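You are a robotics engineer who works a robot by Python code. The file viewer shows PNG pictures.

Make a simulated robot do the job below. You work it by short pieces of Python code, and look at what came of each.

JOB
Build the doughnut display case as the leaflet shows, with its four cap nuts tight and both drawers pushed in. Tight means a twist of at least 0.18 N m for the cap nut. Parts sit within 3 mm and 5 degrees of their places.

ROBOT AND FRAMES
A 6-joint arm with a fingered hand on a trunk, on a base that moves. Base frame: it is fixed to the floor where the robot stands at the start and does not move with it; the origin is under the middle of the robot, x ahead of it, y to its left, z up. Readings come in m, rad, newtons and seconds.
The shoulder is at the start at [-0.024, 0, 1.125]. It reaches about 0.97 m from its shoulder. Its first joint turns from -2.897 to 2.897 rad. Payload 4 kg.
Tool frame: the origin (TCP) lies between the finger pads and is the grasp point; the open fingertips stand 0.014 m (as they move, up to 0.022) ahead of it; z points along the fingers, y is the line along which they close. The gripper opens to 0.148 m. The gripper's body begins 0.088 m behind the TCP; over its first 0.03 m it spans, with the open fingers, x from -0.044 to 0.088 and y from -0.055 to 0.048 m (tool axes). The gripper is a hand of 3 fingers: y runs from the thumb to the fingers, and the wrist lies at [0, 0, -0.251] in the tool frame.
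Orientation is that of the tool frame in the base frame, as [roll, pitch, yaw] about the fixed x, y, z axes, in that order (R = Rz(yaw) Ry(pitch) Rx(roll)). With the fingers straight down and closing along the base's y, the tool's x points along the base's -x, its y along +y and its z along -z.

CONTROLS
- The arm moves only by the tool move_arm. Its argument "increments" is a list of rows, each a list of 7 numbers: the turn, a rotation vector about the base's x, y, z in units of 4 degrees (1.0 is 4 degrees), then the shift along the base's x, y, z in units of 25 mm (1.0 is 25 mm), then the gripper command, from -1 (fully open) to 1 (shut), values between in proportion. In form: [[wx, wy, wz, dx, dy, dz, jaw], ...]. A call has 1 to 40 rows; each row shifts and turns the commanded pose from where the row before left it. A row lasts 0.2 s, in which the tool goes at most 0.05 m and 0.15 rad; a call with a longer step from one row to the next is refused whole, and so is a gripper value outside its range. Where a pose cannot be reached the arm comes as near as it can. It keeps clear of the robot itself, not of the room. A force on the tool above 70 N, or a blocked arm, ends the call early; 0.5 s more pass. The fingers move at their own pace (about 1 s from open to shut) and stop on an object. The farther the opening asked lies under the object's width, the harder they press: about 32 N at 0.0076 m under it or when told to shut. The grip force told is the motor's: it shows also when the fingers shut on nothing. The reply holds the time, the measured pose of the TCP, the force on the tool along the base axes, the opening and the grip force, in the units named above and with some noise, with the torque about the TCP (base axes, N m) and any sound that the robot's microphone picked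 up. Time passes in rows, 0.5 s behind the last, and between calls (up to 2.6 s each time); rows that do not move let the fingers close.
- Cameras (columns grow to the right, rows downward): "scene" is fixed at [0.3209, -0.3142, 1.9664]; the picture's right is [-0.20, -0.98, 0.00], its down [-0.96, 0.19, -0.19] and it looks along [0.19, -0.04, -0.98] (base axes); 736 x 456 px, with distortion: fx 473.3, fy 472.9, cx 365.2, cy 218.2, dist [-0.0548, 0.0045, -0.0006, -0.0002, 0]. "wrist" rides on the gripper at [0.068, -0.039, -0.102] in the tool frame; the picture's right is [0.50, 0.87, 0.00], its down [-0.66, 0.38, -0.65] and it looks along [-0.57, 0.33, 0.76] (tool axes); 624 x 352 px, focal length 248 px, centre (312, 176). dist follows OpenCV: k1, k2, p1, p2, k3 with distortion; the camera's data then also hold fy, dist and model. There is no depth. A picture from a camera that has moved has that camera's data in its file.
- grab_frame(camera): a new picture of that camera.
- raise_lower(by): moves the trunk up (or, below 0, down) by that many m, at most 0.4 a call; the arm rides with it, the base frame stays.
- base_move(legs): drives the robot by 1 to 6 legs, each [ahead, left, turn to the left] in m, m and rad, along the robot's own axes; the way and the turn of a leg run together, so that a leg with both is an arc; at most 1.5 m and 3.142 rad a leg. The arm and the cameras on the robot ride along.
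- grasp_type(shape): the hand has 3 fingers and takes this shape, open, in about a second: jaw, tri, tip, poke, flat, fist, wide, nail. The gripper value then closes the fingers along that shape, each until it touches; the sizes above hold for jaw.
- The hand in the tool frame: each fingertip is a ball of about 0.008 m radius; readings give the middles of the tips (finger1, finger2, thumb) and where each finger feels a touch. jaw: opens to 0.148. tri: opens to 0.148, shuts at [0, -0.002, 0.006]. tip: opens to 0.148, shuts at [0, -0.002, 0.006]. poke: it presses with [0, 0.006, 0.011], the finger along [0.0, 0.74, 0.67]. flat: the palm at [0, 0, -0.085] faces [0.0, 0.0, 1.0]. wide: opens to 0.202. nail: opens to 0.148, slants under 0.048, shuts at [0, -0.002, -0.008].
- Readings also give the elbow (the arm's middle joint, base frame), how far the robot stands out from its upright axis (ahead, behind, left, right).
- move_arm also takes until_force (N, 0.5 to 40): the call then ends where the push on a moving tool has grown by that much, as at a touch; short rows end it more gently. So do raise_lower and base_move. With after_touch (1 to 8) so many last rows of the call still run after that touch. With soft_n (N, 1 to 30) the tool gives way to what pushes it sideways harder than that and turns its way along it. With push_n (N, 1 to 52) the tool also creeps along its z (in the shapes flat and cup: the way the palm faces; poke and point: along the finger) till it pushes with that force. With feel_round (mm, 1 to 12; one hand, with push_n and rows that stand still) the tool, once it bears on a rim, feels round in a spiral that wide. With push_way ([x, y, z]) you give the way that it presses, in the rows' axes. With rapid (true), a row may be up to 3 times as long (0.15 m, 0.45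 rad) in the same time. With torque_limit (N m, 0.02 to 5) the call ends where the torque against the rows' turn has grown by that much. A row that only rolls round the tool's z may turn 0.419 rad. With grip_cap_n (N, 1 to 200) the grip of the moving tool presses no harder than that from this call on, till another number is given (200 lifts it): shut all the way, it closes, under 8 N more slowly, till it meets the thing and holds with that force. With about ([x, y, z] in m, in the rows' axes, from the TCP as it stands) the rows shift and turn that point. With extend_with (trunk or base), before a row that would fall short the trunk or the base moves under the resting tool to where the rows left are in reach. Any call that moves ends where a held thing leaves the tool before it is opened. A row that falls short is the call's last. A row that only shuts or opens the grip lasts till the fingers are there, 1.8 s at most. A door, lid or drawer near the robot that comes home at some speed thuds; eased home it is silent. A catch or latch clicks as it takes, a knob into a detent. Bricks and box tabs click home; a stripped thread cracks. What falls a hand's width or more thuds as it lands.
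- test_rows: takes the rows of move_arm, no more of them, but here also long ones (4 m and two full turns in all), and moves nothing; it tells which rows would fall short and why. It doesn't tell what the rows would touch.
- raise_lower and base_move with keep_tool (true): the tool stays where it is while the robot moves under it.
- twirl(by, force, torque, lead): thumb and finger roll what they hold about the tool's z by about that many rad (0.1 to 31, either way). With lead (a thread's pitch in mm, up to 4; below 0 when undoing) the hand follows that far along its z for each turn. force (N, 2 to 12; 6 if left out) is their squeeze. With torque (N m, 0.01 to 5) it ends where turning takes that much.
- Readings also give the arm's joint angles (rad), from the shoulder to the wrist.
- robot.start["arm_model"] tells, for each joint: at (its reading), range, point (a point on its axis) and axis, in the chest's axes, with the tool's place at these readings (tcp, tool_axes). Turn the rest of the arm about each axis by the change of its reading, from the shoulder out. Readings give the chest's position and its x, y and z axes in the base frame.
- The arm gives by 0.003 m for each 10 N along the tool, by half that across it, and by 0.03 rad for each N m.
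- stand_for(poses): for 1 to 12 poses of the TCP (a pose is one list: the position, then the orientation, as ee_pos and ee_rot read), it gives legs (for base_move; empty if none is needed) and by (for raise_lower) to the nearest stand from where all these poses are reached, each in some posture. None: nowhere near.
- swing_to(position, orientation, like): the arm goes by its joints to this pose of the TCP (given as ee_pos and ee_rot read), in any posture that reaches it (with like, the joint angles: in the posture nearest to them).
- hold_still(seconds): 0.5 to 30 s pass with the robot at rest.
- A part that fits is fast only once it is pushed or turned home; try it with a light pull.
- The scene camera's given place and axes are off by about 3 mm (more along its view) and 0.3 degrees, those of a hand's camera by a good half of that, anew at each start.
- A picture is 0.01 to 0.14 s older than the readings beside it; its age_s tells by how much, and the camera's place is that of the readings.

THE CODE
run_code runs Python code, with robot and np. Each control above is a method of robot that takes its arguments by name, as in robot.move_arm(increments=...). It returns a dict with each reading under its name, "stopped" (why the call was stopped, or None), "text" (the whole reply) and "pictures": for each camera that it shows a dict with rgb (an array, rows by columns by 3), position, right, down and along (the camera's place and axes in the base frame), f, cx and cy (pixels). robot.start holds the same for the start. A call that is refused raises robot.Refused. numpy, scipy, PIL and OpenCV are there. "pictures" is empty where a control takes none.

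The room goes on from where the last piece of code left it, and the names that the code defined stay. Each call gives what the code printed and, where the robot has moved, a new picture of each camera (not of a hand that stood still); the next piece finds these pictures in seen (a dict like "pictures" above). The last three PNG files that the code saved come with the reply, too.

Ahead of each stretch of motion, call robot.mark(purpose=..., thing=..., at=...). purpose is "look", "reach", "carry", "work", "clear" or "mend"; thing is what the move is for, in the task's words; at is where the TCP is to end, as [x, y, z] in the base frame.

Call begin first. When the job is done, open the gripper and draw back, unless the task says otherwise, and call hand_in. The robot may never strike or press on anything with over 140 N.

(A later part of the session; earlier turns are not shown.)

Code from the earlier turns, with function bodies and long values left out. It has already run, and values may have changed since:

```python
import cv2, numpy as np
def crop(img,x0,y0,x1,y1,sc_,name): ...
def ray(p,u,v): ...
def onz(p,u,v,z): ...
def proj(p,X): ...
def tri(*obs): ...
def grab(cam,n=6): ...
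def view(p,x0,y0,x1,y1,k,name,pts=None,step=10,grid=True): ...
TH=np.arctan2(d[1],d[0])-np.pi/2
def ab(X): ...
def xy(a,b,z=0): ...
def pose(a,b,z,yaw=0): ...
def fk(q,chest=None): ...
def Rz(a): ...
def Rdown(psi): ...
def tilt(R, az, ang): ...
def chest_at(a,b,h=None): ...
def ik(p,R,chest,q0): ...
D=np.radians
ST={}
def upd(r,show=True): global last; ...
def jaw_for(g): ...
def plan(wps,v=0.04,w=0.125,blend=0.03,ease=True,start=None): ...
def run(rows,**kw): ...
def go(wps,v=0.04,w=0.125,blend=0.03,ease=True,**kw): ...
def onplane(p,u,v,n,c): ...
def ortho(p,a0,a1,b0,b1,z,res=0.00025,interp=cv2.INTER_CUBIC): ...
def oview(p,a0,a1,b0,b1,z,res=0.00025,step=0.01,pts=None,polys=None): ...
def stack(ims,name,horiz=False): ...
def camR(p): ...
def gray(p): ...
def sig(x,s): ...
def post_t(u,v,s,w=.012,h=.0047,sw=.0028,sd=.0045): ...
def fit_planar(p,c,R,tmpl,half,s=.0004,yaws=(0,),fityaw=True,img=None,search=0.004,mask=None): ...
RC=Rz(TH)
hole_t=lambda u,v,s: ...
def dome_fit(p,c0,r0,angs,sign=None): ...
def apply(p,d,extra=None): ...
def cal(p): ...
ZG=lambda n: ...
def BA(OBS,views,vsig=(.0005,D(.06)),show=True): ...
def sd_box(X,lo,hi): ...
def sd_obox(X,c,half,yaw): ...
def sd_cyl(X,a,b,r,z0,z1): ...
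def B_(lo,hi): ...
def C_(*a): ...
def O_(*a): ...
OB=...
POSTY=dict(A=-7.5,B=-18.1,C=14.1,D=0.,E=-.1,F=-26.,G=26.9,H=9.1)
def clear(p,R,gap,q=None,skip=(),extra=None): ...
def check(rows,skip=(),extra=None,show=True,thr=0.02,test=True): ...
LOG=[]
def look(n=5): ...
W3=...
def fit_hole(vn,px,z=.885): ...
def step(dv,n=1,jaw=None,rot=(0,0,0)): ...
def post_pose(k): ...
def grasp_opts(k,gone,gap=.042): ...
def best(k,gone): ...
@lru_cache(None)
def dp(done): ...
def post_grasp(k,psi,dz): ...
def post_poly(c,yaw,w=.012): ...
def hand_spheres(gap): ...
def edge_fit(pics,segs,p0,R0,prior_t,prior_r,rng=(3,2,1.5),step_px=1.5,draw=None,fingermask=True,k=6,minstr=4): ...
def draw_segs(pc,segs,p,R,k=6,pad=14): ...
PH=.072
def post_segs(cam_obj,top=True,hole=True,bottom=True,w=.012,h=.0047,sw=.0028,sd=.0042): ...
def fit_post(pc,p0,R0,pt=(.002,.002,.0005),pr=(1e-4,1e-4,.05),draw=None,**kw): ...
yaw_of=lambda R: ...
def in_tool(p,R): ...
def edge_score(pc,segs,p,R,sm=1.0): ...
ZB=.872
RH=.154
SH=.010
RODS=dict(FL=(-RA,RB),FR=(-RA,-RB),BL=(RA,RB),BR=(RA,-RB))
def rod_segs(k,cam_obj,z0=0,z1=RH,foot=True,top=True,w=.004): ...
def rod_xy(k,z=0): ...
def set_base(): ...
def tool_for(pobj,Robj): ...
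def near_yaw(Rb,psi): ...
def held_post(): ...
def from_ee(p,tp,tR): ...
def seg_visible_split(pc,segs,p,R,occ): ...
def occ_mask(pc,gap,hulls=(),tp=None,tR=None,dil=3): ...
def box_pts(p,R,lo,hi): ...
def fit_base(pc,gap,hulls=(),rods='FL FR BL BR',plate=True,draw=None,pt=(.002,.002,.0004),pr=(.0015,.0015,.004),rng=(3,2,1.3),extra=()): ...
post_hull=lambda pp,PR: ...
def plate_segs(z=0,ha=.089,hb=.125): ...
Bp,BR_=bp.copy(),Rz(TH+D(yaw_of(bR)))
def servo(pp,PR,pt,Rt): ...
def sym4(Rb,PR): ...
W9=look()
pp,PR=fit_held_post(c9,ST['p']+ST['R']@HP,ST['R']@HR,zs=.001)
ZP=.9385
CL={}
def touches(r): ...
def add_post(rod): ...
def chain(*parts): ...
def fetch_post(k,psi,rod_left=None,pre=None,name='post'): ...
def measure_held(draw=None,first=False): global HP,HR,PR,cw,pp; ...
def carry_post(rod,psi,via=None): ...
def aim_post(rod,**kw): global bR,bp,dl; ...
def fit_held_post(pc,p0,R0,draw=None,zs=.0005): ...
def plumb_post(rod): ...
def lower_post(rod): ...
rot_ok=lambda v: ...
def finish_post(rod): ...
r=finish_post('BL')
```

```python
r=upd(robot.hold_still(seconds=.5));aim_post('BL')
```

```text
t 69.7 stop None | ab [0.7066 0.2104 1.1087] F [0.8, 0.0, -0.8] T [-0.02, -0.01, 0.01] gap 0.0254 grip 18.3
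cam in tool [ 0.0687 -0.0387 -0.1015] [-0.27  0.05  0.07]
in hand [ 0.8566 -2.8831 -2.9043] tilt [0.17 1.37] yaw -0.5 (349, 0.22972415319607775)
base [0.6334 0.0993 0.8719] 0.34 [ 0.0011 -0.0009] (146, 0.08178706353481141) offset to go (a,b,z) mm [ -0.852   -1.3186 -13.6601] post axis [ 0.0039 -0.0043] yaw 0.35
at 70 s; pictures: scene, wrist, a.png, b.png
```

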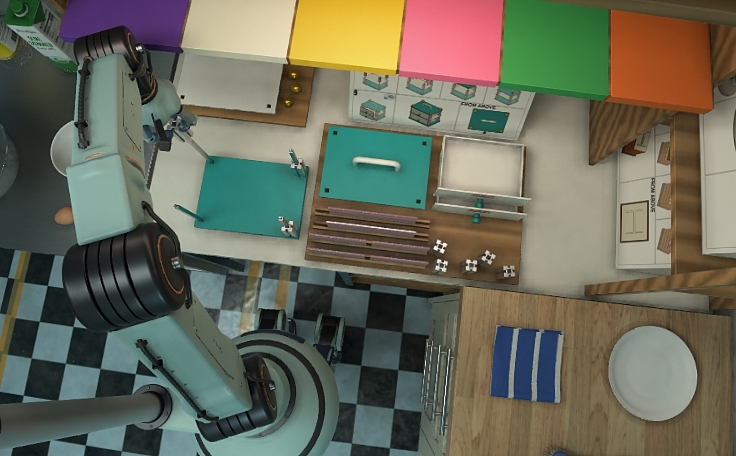

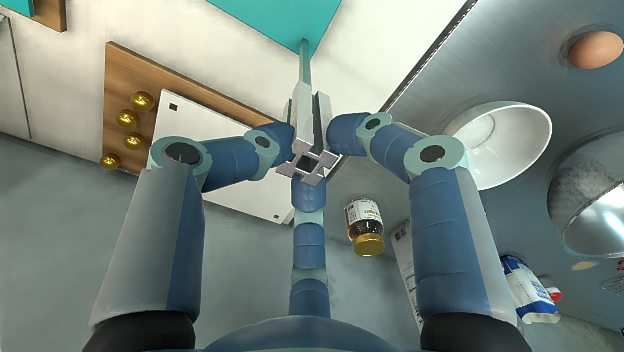

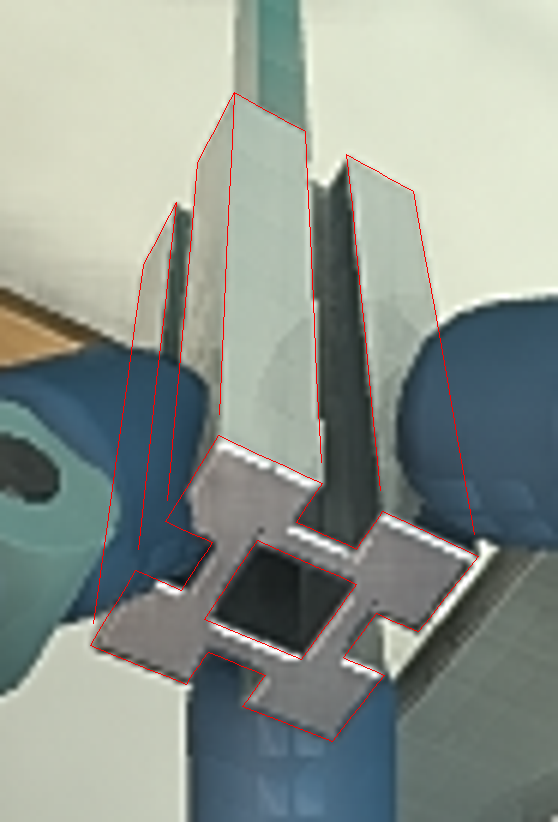

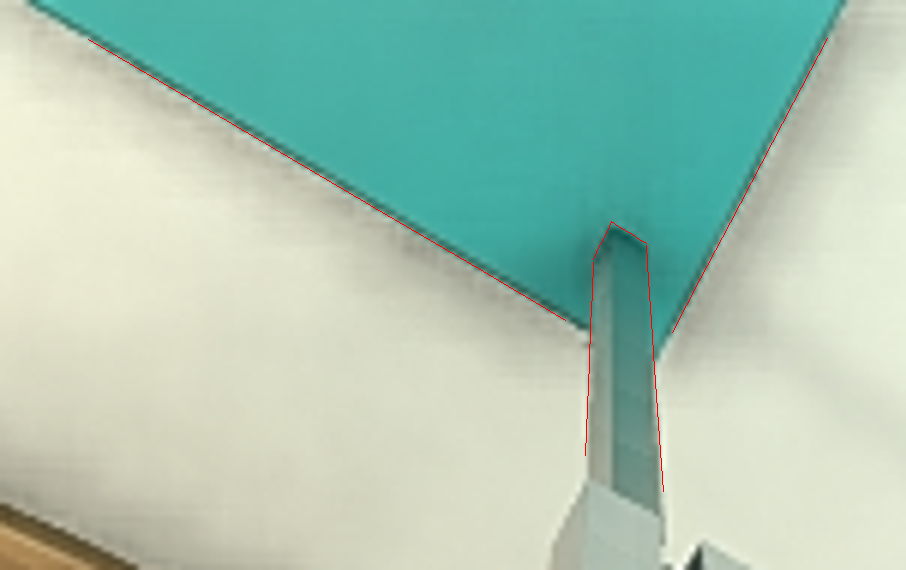

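```python
dl[:2]=xy(-.0005,-.001)[:2]
r=lower_post('BL');print(touches(r));measure_held();print('post top',ab(pp),'yaw',yaw_of(sym4(PR,BR_)));WBL2=LOG[-1]
view(WBL2,0,100,330,352,4,'c.png',step=20)
```

```text
t 71.6 stop None | ab [0.7059 0.2095 1.0821] F [0.1, -0.9, -0.4] T [-0.02, -0.01, -0.01] gap 0.0247 grip 18.3
t 73.9 stop None | ab [0.7055 0.2098 0.954 ] F [0.3, 0.4, -0.5] T [-0.04, 0.0, 0.02] gap 0.0246 grip 18.1
['fingertips: [[0.017, 0.0079, 0.0052], [-0.0165, 0.008, 0.0055], [-0.0001, -0.0142, 0.0039]]', 'touch: [[0.0113, 0.0093, 0.0054], [-0.0117, 0.0079, 0.0051], [0.0003, -0.0115, 0.0025]]']
cam in tool [ 0.0681 -0.0393 -0.102 ] [-0.28  0.12  0.16]
in hand [ 0.8503 -2.8181 -2.9667] tilt [0.15 0.74] yaw -0.3 (333, 0.19209119609532535)
post top [0.7054 0.2076 0.9574] yaw 0.11931234238999171
at 74 s; pictures: scene, wrist, c.png
```

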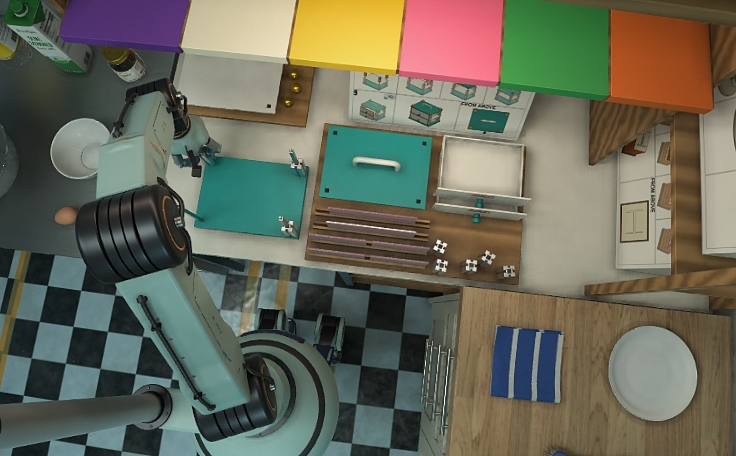

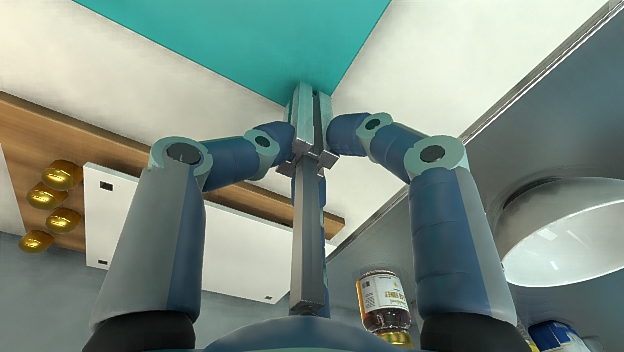

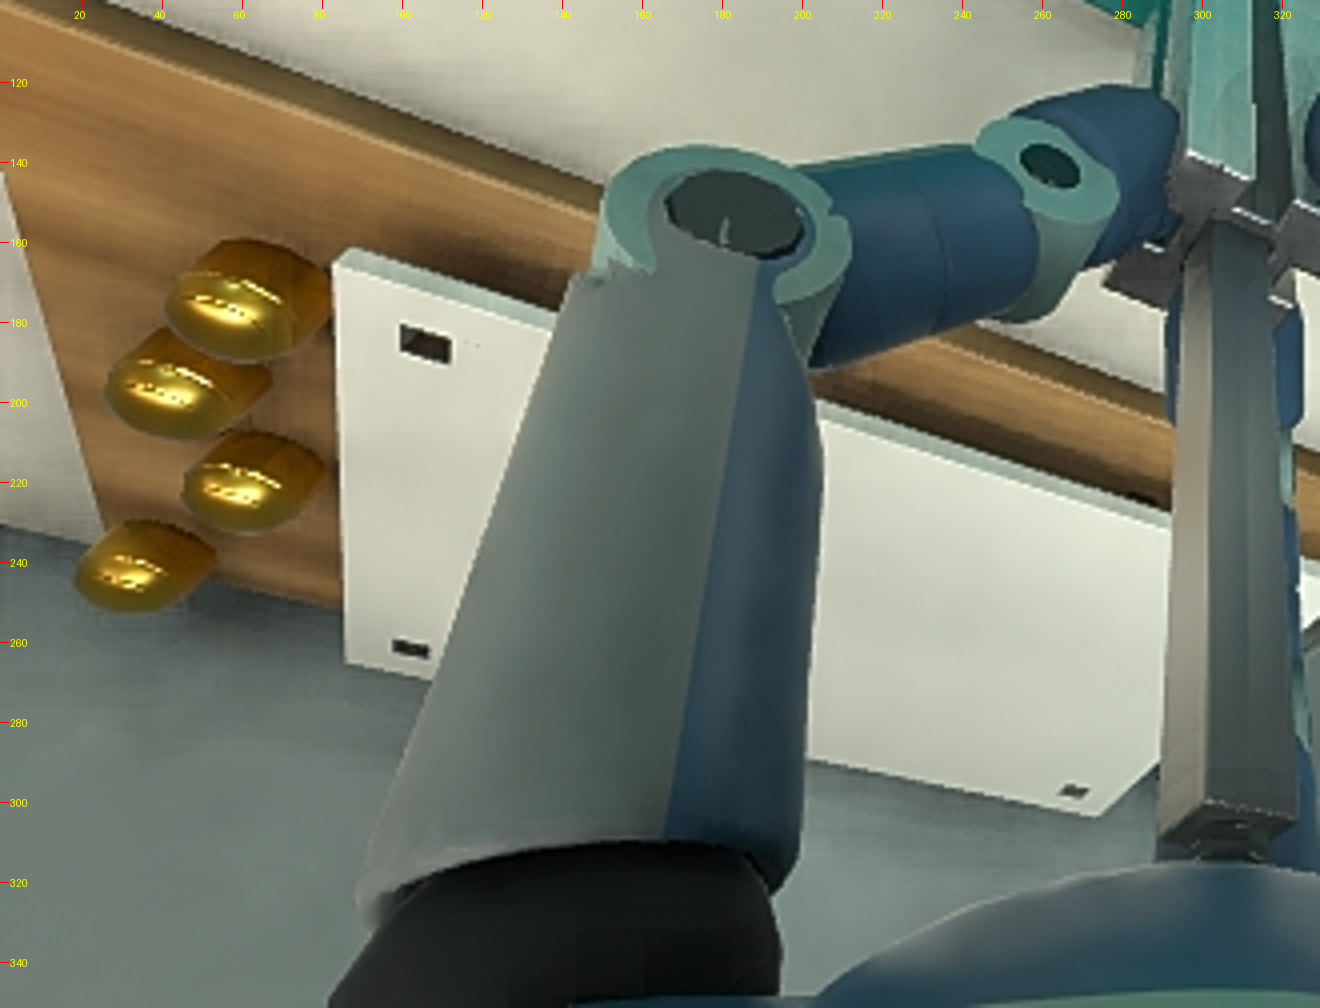

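```python
r=fetch_post('F',-206,'BL')
if r and 0.02<r['finger_gap']<0.029:
    measure_held(first=True,draw='c.png')
    if edge_fit.info[0]>290 and edge_fit.info[1]<.3:
        r=carry_post('FL',-180)
        if r: aim_post('FL')
```

```text
t 74.6 stop None | ab [0.7055 0.2103 0.9545] F [-1.1, 2.1, -1.3] T [0.0, -0.02, -0.04] gap 0.0301 grip 0.1
rows 28 ik 0.1145 q [ 1.04  0.62  0.    1.62 -2.86 -0.83 -2.33] step 1.76 | would fall short: row 14, 15, 16, 17, 18, 19, 20, 21, 22, 23, 24, 25, 26 (row 14: joint 6 at its end (1 is at the shoulder); short by 0.023 m and 0.087 rad; another posture of the arm reaches the last pose; with extend_with the robot looks for a place from which the rows are in reach) | near: {'awning': (7, 'wrist', 2), 'rodBL': (12, 'palm', 0), 'postE': (12, 'th', 27)}
at 75 s; pictures: scene, wrist
```

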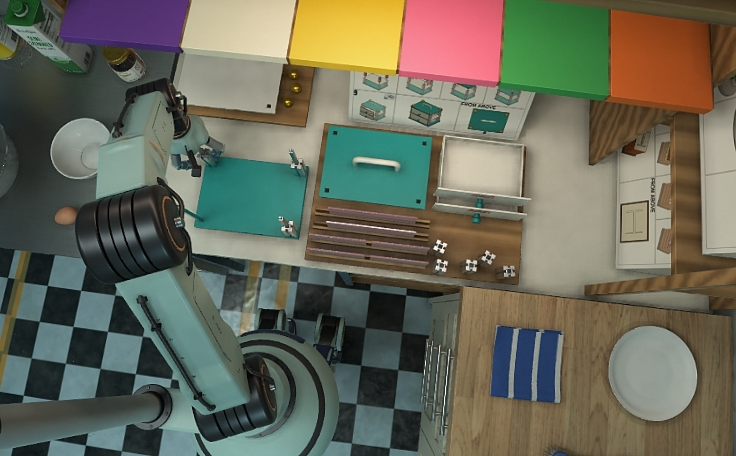

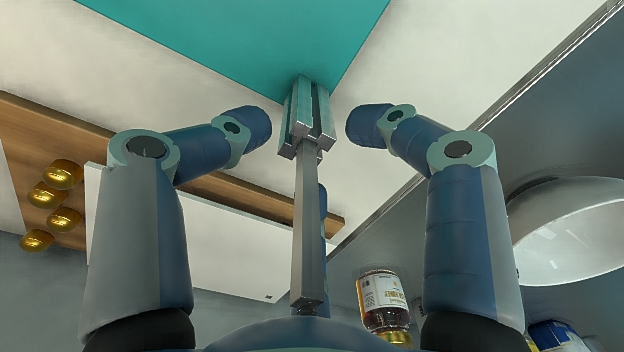

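```python
gone={'postG','postC','postD'}
for (k,ps),c in CL.items():
    if 'post'+k not in gone: print(k,ps,{n:round(v*1000) for n,v in c.items() if n not in gone})
```

```text
A -278 {'postB': -7, 'panes2': 6}
A -188 {'postB': 11, 'panes4': 20, 'panes2': -9}
A -98 {'postB': 2, 'postE': 10, 'panes4': 1, 'panes2': 8}
A -7 {'postB': -7, 'postE': 11, 'panes4': 3, 'panes2': 15}
B -288 {'postA': -4, 'panes4': -8, 'panes2': 18}
B -198 {'postA': -10, 'paneL1': 17, 'panes4': 4}
B -108 {'postA': -4, 'panes4': 12, 'panes2': 5}
B -18 {'postA': 14, 'postE': 19, 'panes4': 1, 'panes2': 6}
E -270 {'postA': 14, 'postF': 13}
E -180 {'postA': 10, 'postF': -3}
E -90 {'postA': 19, 'postB': 19, 'postF': -11}
E 0 {'postF': 1}
F -296 {'postE': -4, 'postH': 10}
F -206 {'postE': 12}
F -116 {'postE': 2, 'postH': 10}
F -26 {'postE': -10, 'postH': -2}
H -261 {'postF': 18}
H -171 {'postF': 9}
H -81 {'table': 19, 'postF': -2}
H 9 {'table': 18, 'postF': 0}
at 75 s; pictures: none, as the robot has not moved
```

```python
def psi_now():
    y=np.degrees(np.arctan2(ST['R'][1,1],ST['R'][0,1])-TH)-90;est=np.degrees(-ST['q'][0]-ST['q'][6]-1.62)
    return y+360*round((est-y)/360)
def fetch_post(k,psi,rod_left=None,pre=None,name='post'):
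    P=post_pose(k);psi=POSTY[k]+90*round((psi-POSTY[k])/90);R=Rdown(D(psi));pg=xy(P[0],P[1],ZP)+R@np.array([0,.003,0])
    p0=ST['p'];up=np.r_[p0[:2],1.075];ps0=psi_now();wps=[(up,None)] if pre is None else list(pre)
    if pre is None:
        if ab(p0)[1]>.1: wps.append((xy(.635,-.03,1.085),Rdown(D(ps0+(psi-ps0)*.4))))
        elif abs(psi-ps0)>150: wps.append(((up+pg)/2*[1,1,0]+[0,0,1.05],Rdown(D(ps0+(psi-ps0)*.5))))
    wps+=[(pg+[0,0,.06],R,jaw_for(.040)),(pg,R)]
    if rod_left:
        robot.mark(purpose='clear',thing=name,at=list(up))
        r=run(step([0,0,0],1,jaw=jaw_for(.044)));add_post(rod_left)
    rows=plan(wps,blend=.035,w=.14)
    if not check(rows,skip=['post'+k]): return None
    robot.mark(purpose='reach',thing='next post',at=list(pg))
    r=run(rows+step([0,0,0],2,jaw=jaw_for(.012)),grip_cap_n=18);print(touches(r));OB.pop('post'+k)
    return r
print(psi_now())
r=fetch_post('F',-206)
if r and 0.02<r['finger_gap']<0.029:
    measure_held(first=True,draw='c.png')
    if edge_fit.info[0]>290 and edge_fit.info[1]<.3:
        r=carry_post('FL',-180)
        if r: aim_post('FL')
```

```text
-0.12840613937787282
rows 32 ik 0.0 q [1.   0.63 0.   1.58 0.15 0.86 0.95] step 0.1 | every row is in reach | near: {'awning': (7, 'wrist', 2), 'rodBL': (12, 'palm', 0), 'postE': (12, 'th', 31), 'setBL': (11, 'f1', 0)}
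t 83.0 stop None | ab [ 0.5455 -0.4581  0.939 ] F [0.5, 0.7, -0.3] T [0.0, 0.03, -0.02] gap 0.025 grip 16.5
['fingertips: [[0.017, 0.0072, 0.0053], [-0.0172, 0.0077, 0.0044], [-0.0005, -0.0145, 0.003]]', 'touch: [[0.0122, 0.0069, 0.0051], [-0.0127, 0.0081, 0.0044], [0.0, -0.0117, 0.0031]]']
cam in tool [ 0.0675 -0.0387 -0.1024] [-0.17 -0.12  0.02]
in hand [-0.4397 -1.8765 -3.6718] tilt [-0.17  3.8 ] yaw -2.0 (393, 0.19643399436018438)
rows 23 ik 0.0 q [-0.62 -0.01  0.    1.97 -0.14  1.12  2.29] step 0.11 | every row is in reach | near: {'counter': (20, 'held', 0), 'rodFL': (5, 'held', 22), 'postE': (8, 'held', 0), 'postH': (19, 'held', 0)}
t 88.1 stop None | ab [0.5588 0.2046 1.1119] F [-0.8, -0.5, -1.3] T [-0.02, -0.01, 0.05] gap 0.0242 grip 18.1
cam in tool [ 0.068  -0.0391 -0.1036] [-0.21  0.02 -0.09]
in hand [-0.2477 -1.3959 -3.4246] tilt [0.3  2.32] yaw -0.8 (388, 0.20850291444648916)
base [0.6342 0.0984 0.8735] 0.52 [-0.0014  0.0049] (254, 0.15210479440619468) offset to go (a,b,z) mm [  3.9136   2.3923 -18.3953] post axis [0.0082 0.022 ] yaw -1.07
at 88 s; pictures: scene, wrist, c.png, a.png, b.png
```

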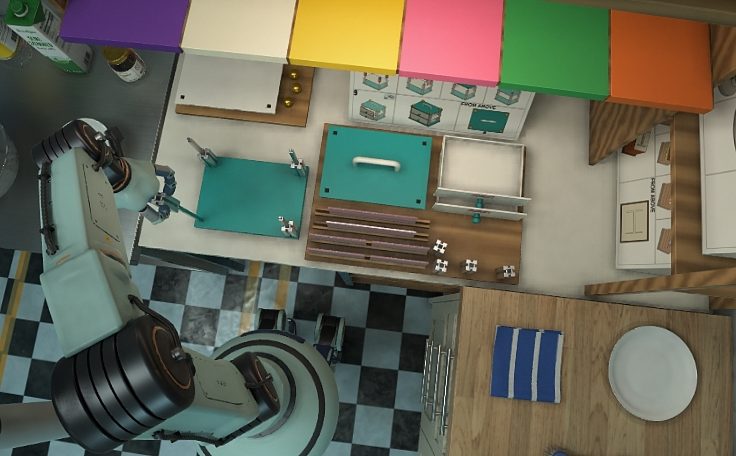

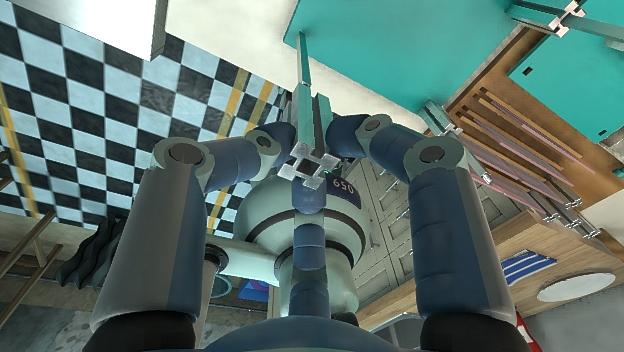

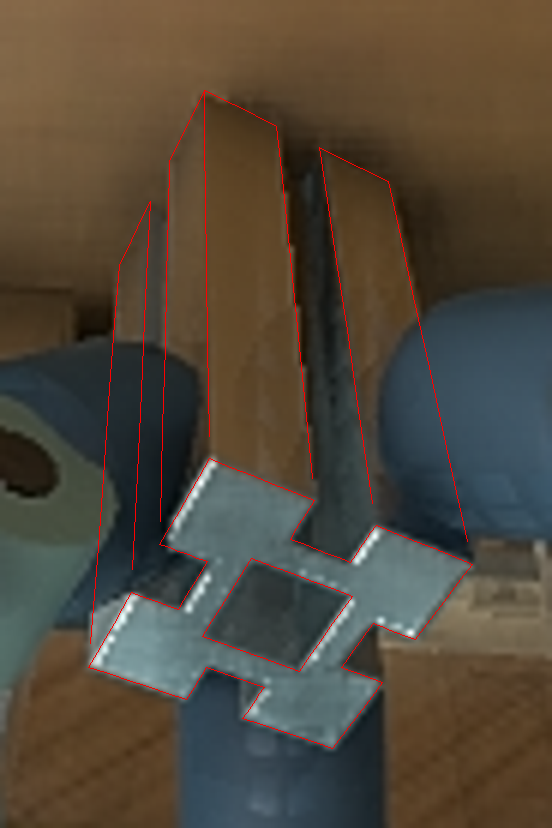

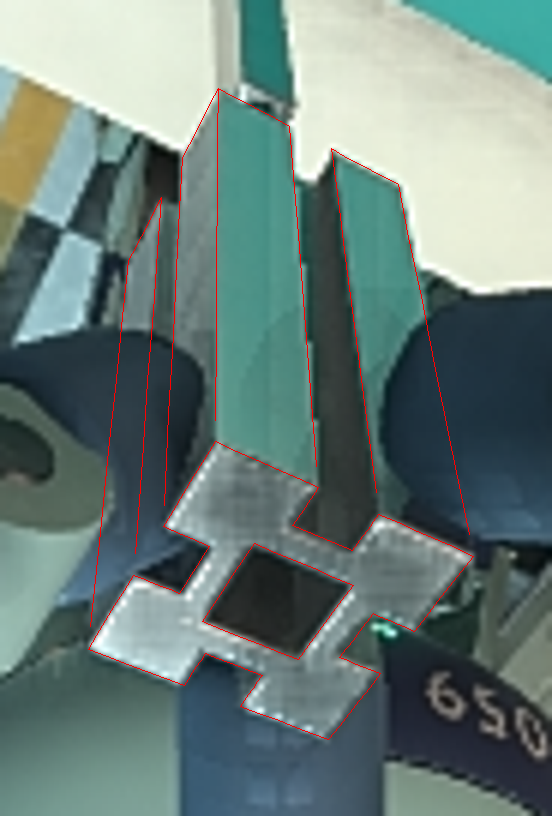

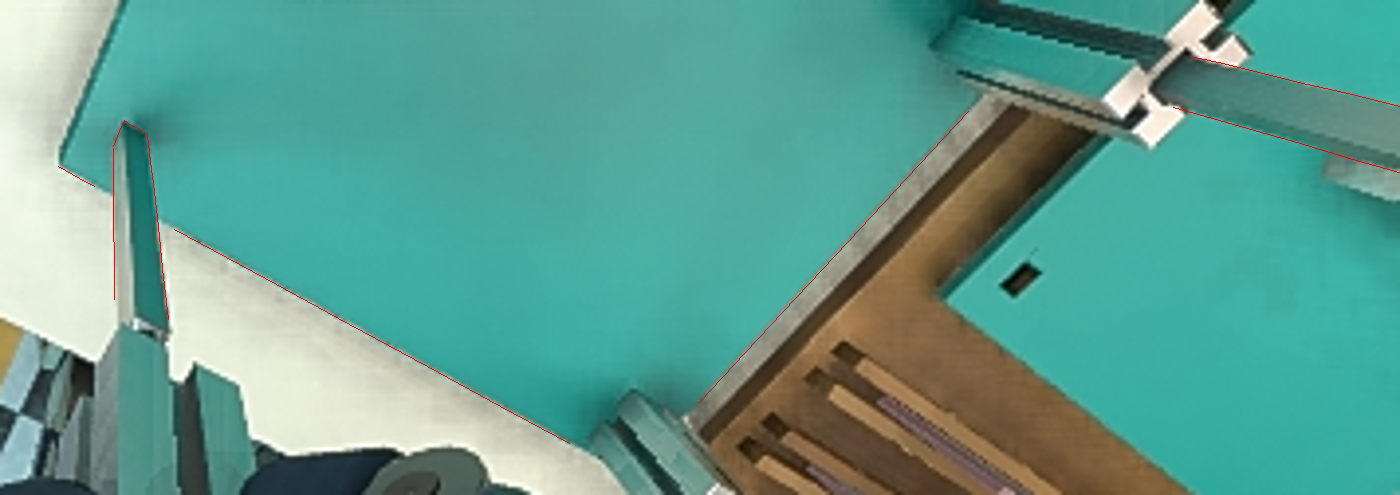

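```python
aim_post('FL',rods='FL');plumb_post('FL');aim_post('FL',rods='FL')
```

```text
cam in tool [ 0.068  -0.0391 -0.1036] [-0.21  0.02 -0.09]
in hand [-0.2925 -1.3656 -3.3598] tilt [0.27 2.34] yaw -0.8 (387, 0.2079337979213295)
base [0.6342 0.0984 0.8734] 0.47 [-0.0022  0.0047] (184, 0.10405026279841806) offset to go (a,b,z) mm [  3.8233   2.3639 -18.4575] post axis [0.0077 0.0217] yaw -1.06
t 88.8 stop None | ab [0.5616 0.205  1.1064] F [-0.4, 0.1, -1.1] T [-0.02, 0.01, -0.04] gap 0.0241 grip 18.6
cam in tool [ 0.0677 -0.04   -0.102 ] [-0.14 -0.1  -0.02]
in hand [-0.294  -1.0431 -3.2221] tilt [0.24 2.54] yaw -1.6 (383, 0.20343272975716023)
base [0.633 0.1   0.872] 0.33 [-0.0013  0.0008] (173, 0.08552196121854505) offset to go (a,b,z) mm [  0.1749   0.8173 -12.0321] post axis [ 0.0007 -0.0019] yaw 1.18
at 89 s; pictures: scene, wrist, a.png, b.png
```

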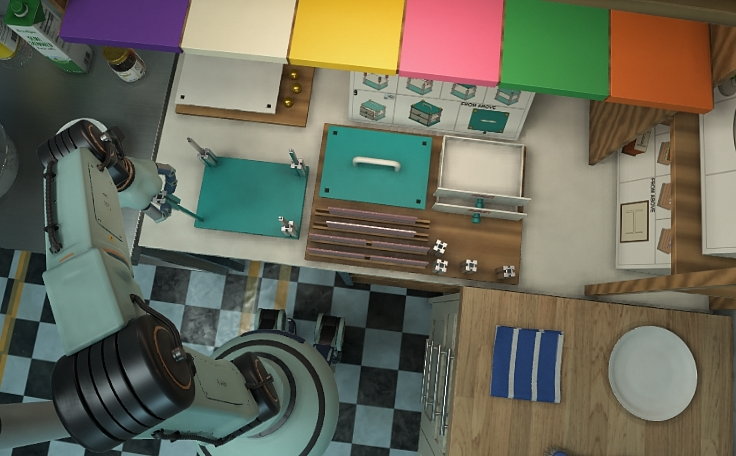

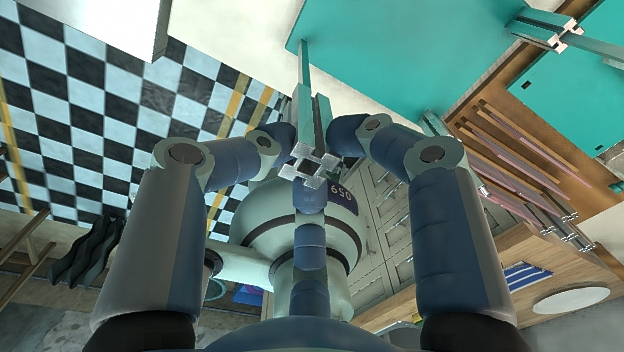

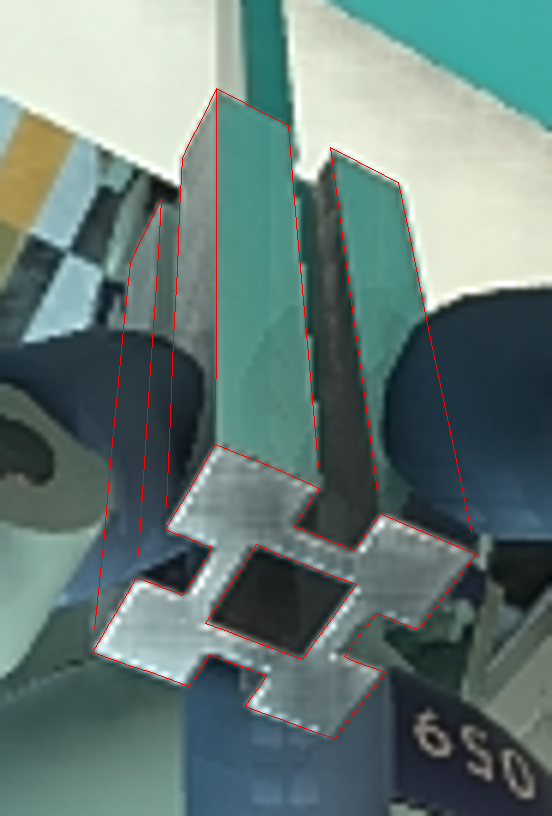

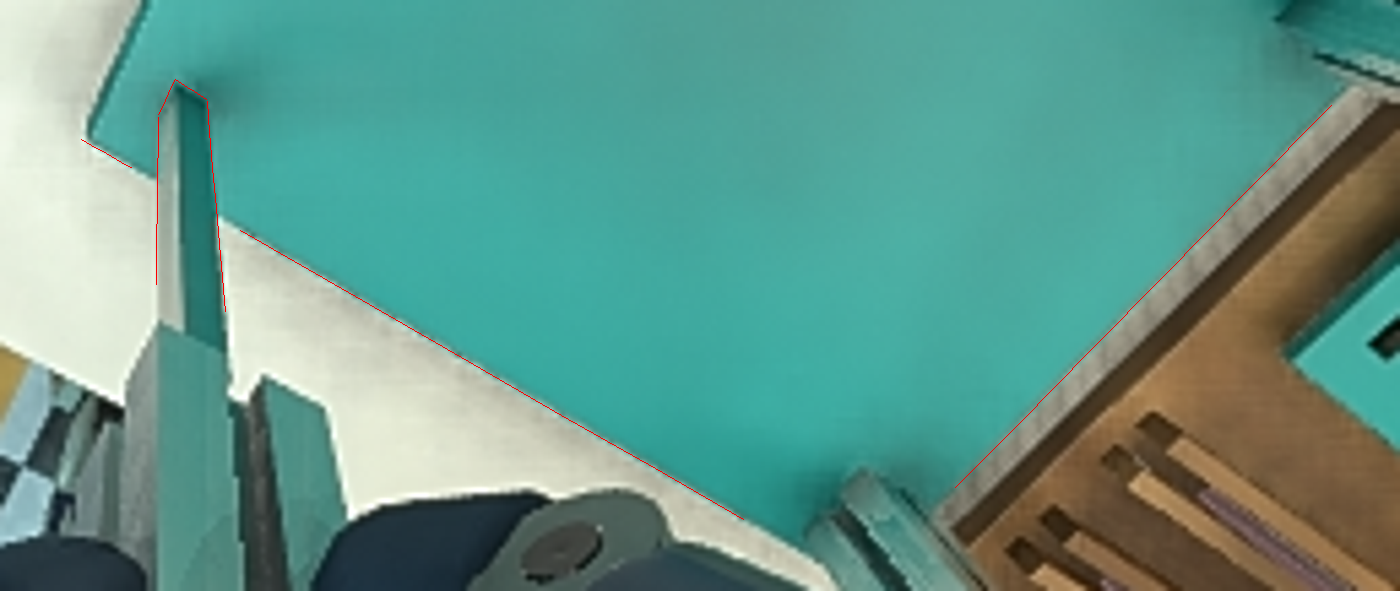

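```python
dl[:2]*=.6
r=lower_post('FL');print(touches(r));measure_held();print('post top',ab(pp),'yaw',yaw_of(sym4(PR,BR_)))
```

```text
t 90.6 stop None | ab [0.5637 0.2072 1.0834] F [-0.7, -0.1, -0.3] T [-0.03, 0.01, 0.0] gap 0.0239 grip 17.7
t 93.0 stop None | ab [0.5629 0.2058 0.9535] F [-0.4, 0.4, -0.9] T [0.0, -0.01, 0.01] gap 0.0243 grip 17.8
['fingertips: [[0.0163, 0.0091, 0.0056], [-0.0173, 0.0085, 0.0049], [-0.0004, -0.0147, 0.004]]', 'touch: [[0.0123, 0.0087, 0.004], [-0.0126, 0.0099, 0.0055], [0.0003, -0.0121, 0.0019]]']
cam in tool [ 0.0666 -0.0386 -0.0999] [-0.2  -0.17  0.05]
in hand [-0.2166 -1.0128 -3.4754] tilt [0.34 2.04] yaw -0.9 (356, 0.14842125902868106)
post top [0.5602 0.2062 0.9552] yaw 0.5465386273081131
at 93 s; pictures: scene, wrist
```

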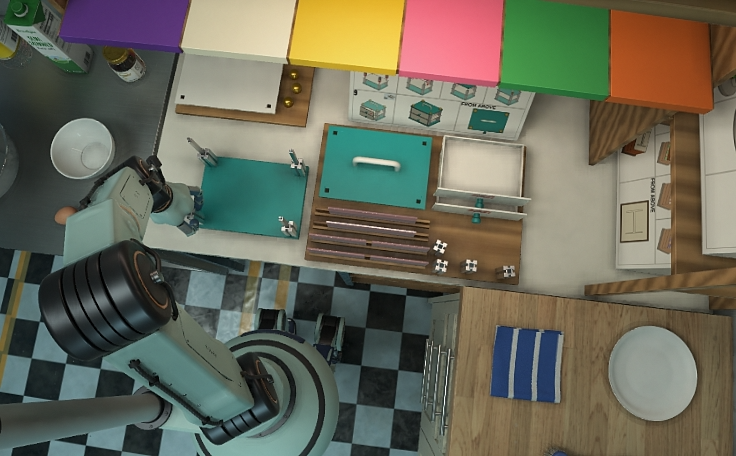

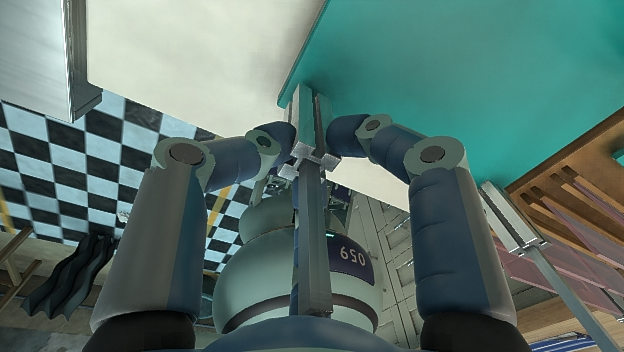

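```python
cands=[w for w in LOG if abs(ab(w['tp'])[0]-.7037)<.004 and abs(ab(w['tp'])[1]+.008)<.004]
print([ (ab(w['tp'])) for w in cands])
Wq=cands[1];cq=cal(Wq);Wl=cands[2];cl=cal(Wl)
view(Wl,0,60,170,330,4,'a.png')
view(W9,195,130,300,330,5,'b.png')
stack([oview(c_,.50,.635,-.34,-.04,.937,0.00025) for c_ in (cal(W3),cq)],'c.png')
```

```text
[array([ 0.7063, -0.0057,  1.1109]), array([ 0.7037, -0.0094,  1.1076]), array([ 0.7028, -0.0092,  0.9518])]
at 93 s; pictures: a.png, b.png, c.png
```

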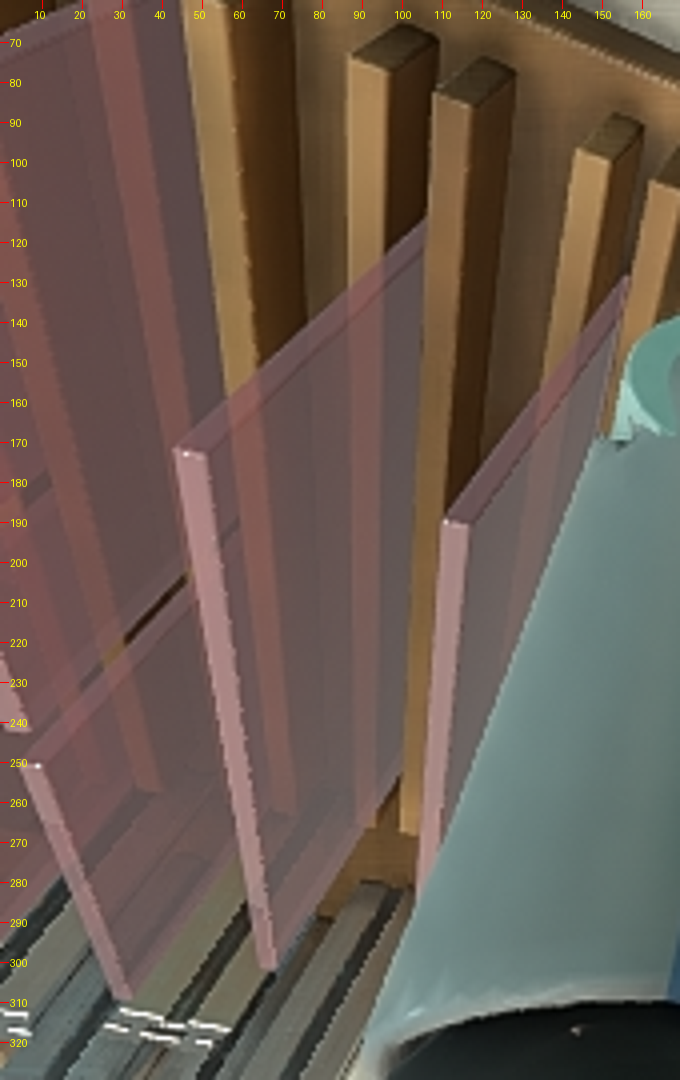

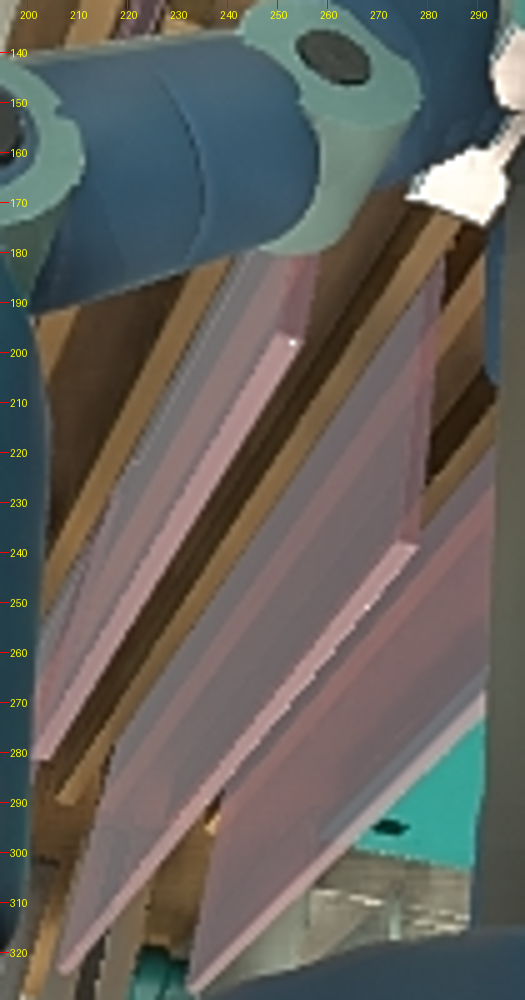

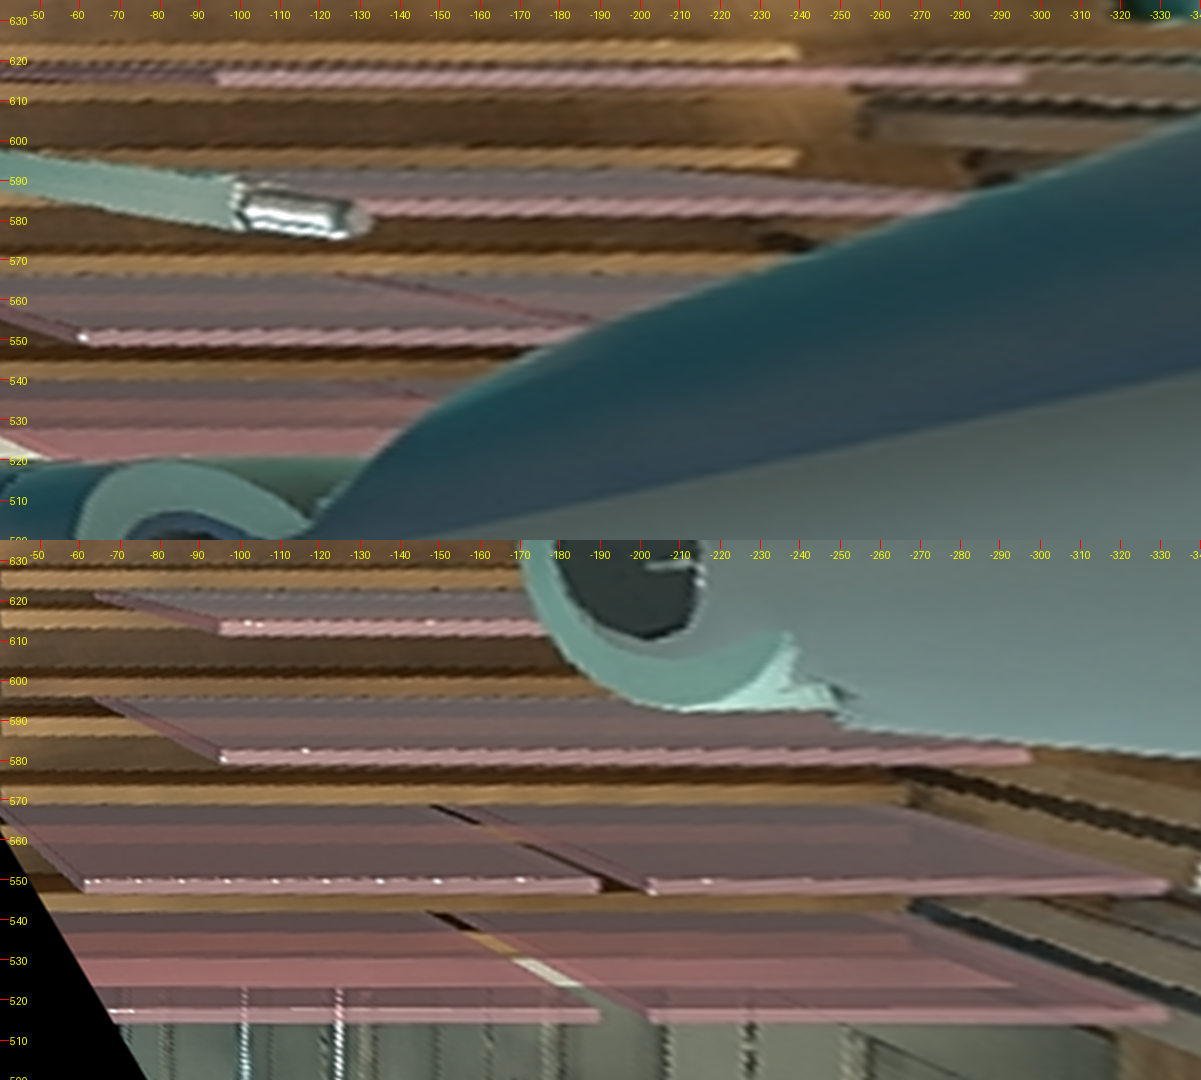

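```python
PANES={'L2':(.614,-.193,.0995),'L1':(.582,-.193,.0995),'s3':(.550,-.123,.0635),'s4':(.550,-.2635,.0635),'s1':(.518,-.123,.0635),'s2':(.518,-.2635,.0635)}
for k,(a,b,h) in PANES.items(): OB['pane'+k]=B_((a-.002,b-h,.86),(a+.002,b+h,.937))
def pane_grasp(k,db=0):
    a,b,h=PANES[k];R=Rdown(D(-90));return xy(a,b+db,.934)+R@np.array([0,.0035,0]),R
robot.mark(purpose='clear',thing='post',at=list(np.r_[ST['p'][:2],1.075]))
r=run(step([0,0,0],1,jaw=jaw_for(.044)));add_post('FL')
pg,Rg=pane_grasp('s2');p0=ST['p']
rows=plan([(np.r_[p0[:2],1.075],None),(xy(.545,-.05,1.08),Rdown(D(-125)),jaw_for(.03)),(pg+[0,0,.07],Rg,jaw_for(.025)),(pg+[0,0,.03],Rg)],blend=.035,w=.14)
if check(rows):
    robot.mark(purpose='reach',thing='short pane',at=list(pg));r=run(rows);print(touches(r));WP=look();S3=grab('scene',8)
```

```text
t 94.3 stop None | ab [0.5635 0.2054 0.9533] F [0.3, 0.4, 0.0] T [0.02, -0.03, 0.0] gap 0.0436 grip 0.0
rows 19 ik 0.0 q [ 0.78  0.23  0.    2.17  0.15  0.65 -0.88] step 0.27 | every row is in reach | near: {'rodFL': (11, 'palm', 0), 'panes4': (18, 'f1', 18), 'panes2': (16, 'f1', 18), 'setFL': (9, 'f2', 0)}
t 98.5 stop None | ab [ 0.5232 -0.2646  0.9643] F [-0.4, -1.0, 0.5] T [0.02, 0.01, 0.02] gap 0.0238 grip 0.0
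['fingertips: [[0.0172, 0.0108, 0.0064], [-0.0181, 0.0098, 0.0065], [0.0005, -0.0197, 0.0057]]']
cam in tool [ 0.0685 -0.0408 -0.1021] [-0.17  0.01 -0.04]
at 99 s; pictures: scene, wrist
```

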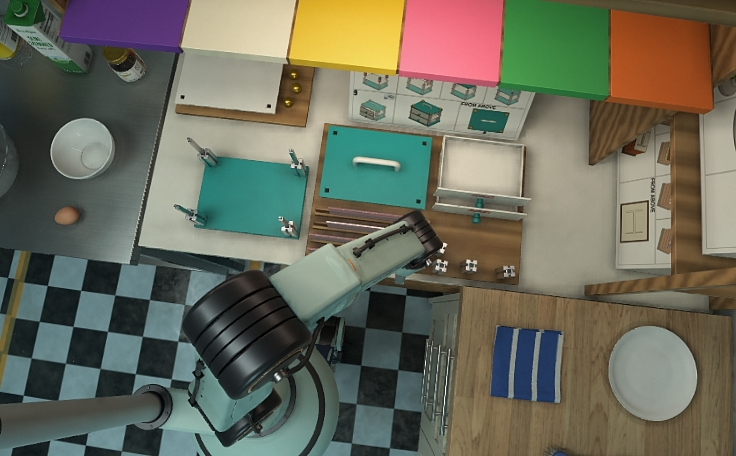

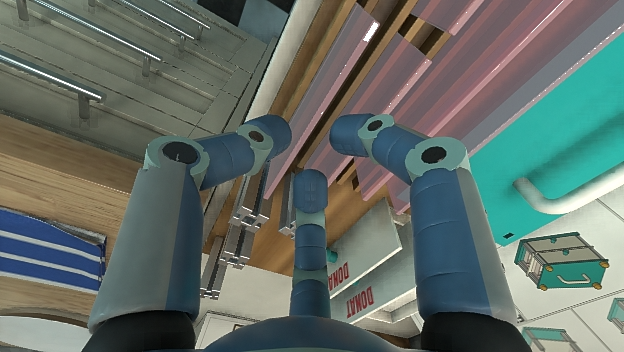

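```python
def box_segs(co,lo,hi,only_sil=False):
    lo=np.array(lo,float);hi=np.array(hi,float);S=[]
    vis=lambda ax,sg:(co[ax]>hi[ax]) if sg else (co[ax]<lo[ax])
    for ax in range(3):
        o=[i for i in range(3) if i!=ax]
        for s0 in(0,1):
            for s1 in(0,1):
                v0,v1=vis(o[0],s0),vis(o[1],s1)
                if (v0!=v1) or (v0 and v1 and not only_sil):
                    A=lo.copy();A[o[0]]=(lo,hi)[s0][o[0]];A[o[1]]=(lo,hi)[s1][o[1]];B=A.copy();B[ax]=hi[ax];S.append((A,B))
    return S
PT_=.002;PNH=.071
cP=cal(WP)
Rpn=Rz(TH+np.pi/2);p0=xy(.518,-.2635,.937)
for h in (.063,.0635,.064):
    sg=seg_visible_split(cP,box_segs(Rpn.T@(cP['position']-p0),(-h,-PT_,-.05),(h,PT_,0)),p0,Rpn,occ_mask(cP,.024))
    sg=[s_ for s_ in sg if not(s_[0][2]<-.049 and s_[1][2]<-.049)]
    p1,R1=edge_fit([cP],sg,p0,Rpn,(.003,.003,.002),(.005,.005,.005),rng=(4,2,1.5),draw='a.png');print(h,ab(p1),yaw_of(R1),edge_fit.info)
cS3=cal(S3)
def scene_posts(c_,z):
    ims=[]
    for k in RODS:
        P=rod_xy(k,z-ZB);rh=box_pts(rod_xy(k),BR_,(-.0045,-.0045,z-ZB),(.0045,.0045,RH+SH));hull=cv2.convexHull(proj(c_,rh).astype(np.float32))
        def mask(U,V):
            uv=proj(c_,P+U[:,None]*BR_[:,0]+V[:,None]*BR_[:,1]);return np.array([cv2.pointPolygonTest(hull,(float(u),float(v)),True)<-.7 for u,v in uv])
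        c,y,sc_=fit_planar(c_,P,BR_,post_t,.0145,s=.0007,yaws=D([-6,0,6]),search=.0015,mask=mask)
        print(k,'off',(c-P)@RC*1e3,'yaw',round(np.degrees(y),1),round(sc_,2));A=ab(P)
        ims.append(oview(c_,A[0]-.022,A[0]+.022,A[1]-.022,A[1]+.022,z,.00013,polys=[post_poly(A,D(yaw_of(BR_)))]))
    stack(ims,'b.png',True)
scene_posts(cS3,ZB+PH)
```

```text
0.063 [ 0.5198 -0.2619  0.9346] 89.98829053163854 (188, 0.11584237398282327)
0.0635 [ 0.5187 -0.2623  0.9384] 89.9080688045773 (190, 0.16772019689467377)
0.064 [ 0.5188 -0.2628  0.938 ] 89.92593117550315 (191, 0.15605416460181004)
FL off [0.4117 0.7253 0.    ] yaw 2.9 0.46
FR off [0.3722 1.4525 0.    ] yaw 0.9 0.92
BL off [-1.4949  0.2737  0.    ] yaw 8.8 0.29
BR off [0.7002 0.9127 0.    ] yaw -1.2 0.74
at 99 s; pictures: a.png, b.png
```

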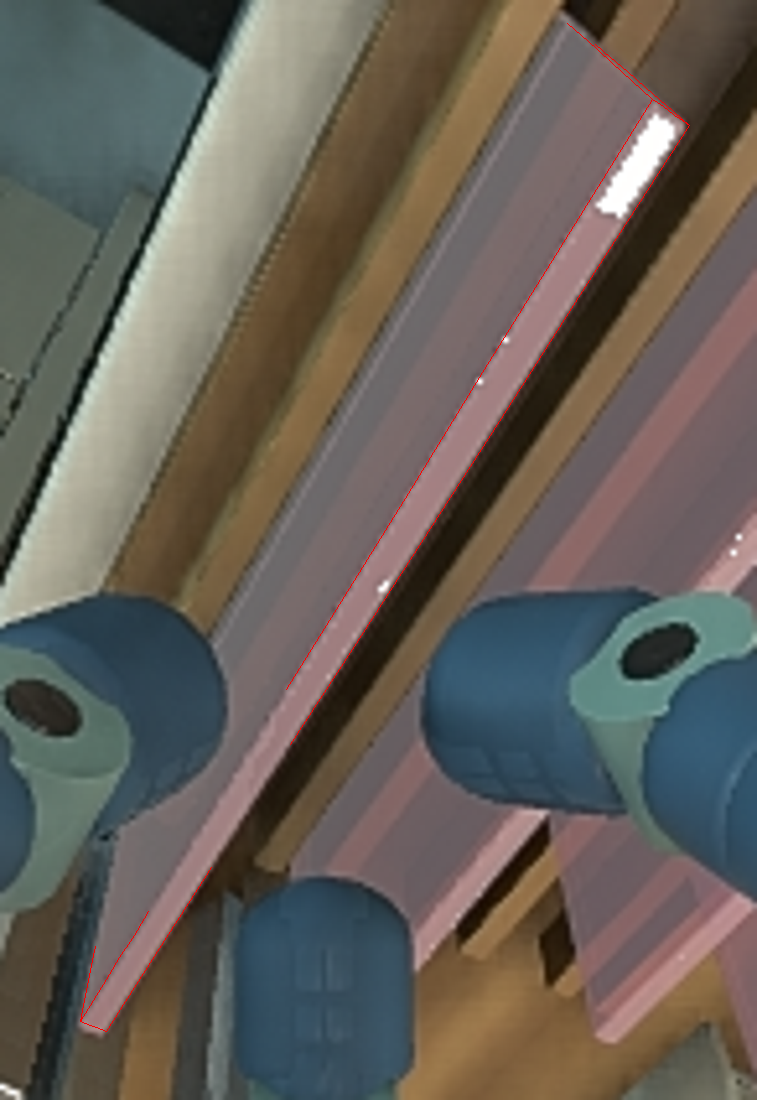

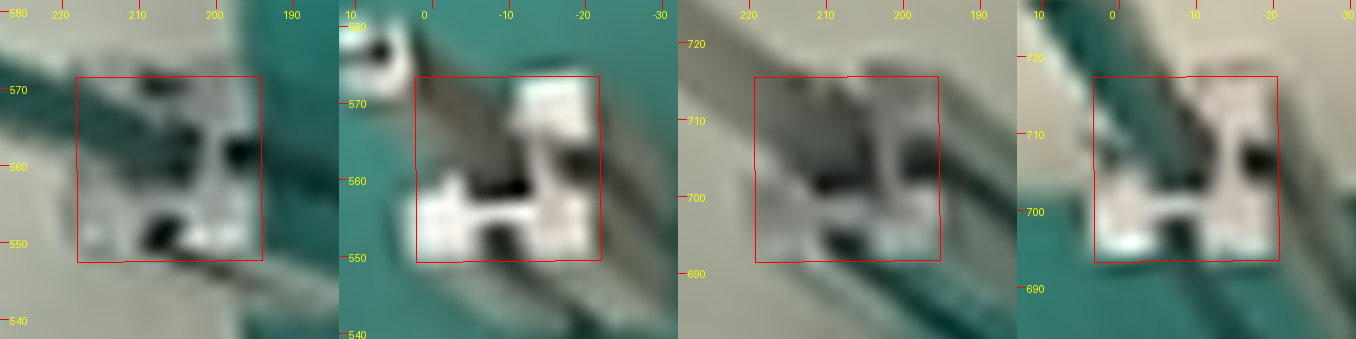

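```python
rows=plan([(ST['p']+xy(.0005,.002,.934-ST['p'][2]),None)],v=.014)
r=run(rows+step([0,0,0],2,jaw=1.0),grip_cap_n=25);print(touches(r));WP=look();cP=cal(WP);view(WP,220,0,440,260,4,'a.png')
```

```text
t 101.0 stop None | ab [ 0.5213 -0.261   0.9344] F [-0.1, 0.1, -0.7] T [0.01, -0.01, -0.01] gap 0.0033 grip 21.7
['fingertips: [[0.0098, 0.0067, 0.0063], [-0.0069, 0.0052, 0.0072], [0.0005, -0.0118, 0.0069]]', 'touch: [[0.0102, -0.0009, 0.0051], [-0.007, -0.0005, 0.0066], [0.0001, -0.005, 0.0072]]']
cam in tool [ 0.0688 -0.0396 -0.1005] [-0.2  -0.07 -0.09]
at 101 s; pictures: scene, wrist, a.png
```

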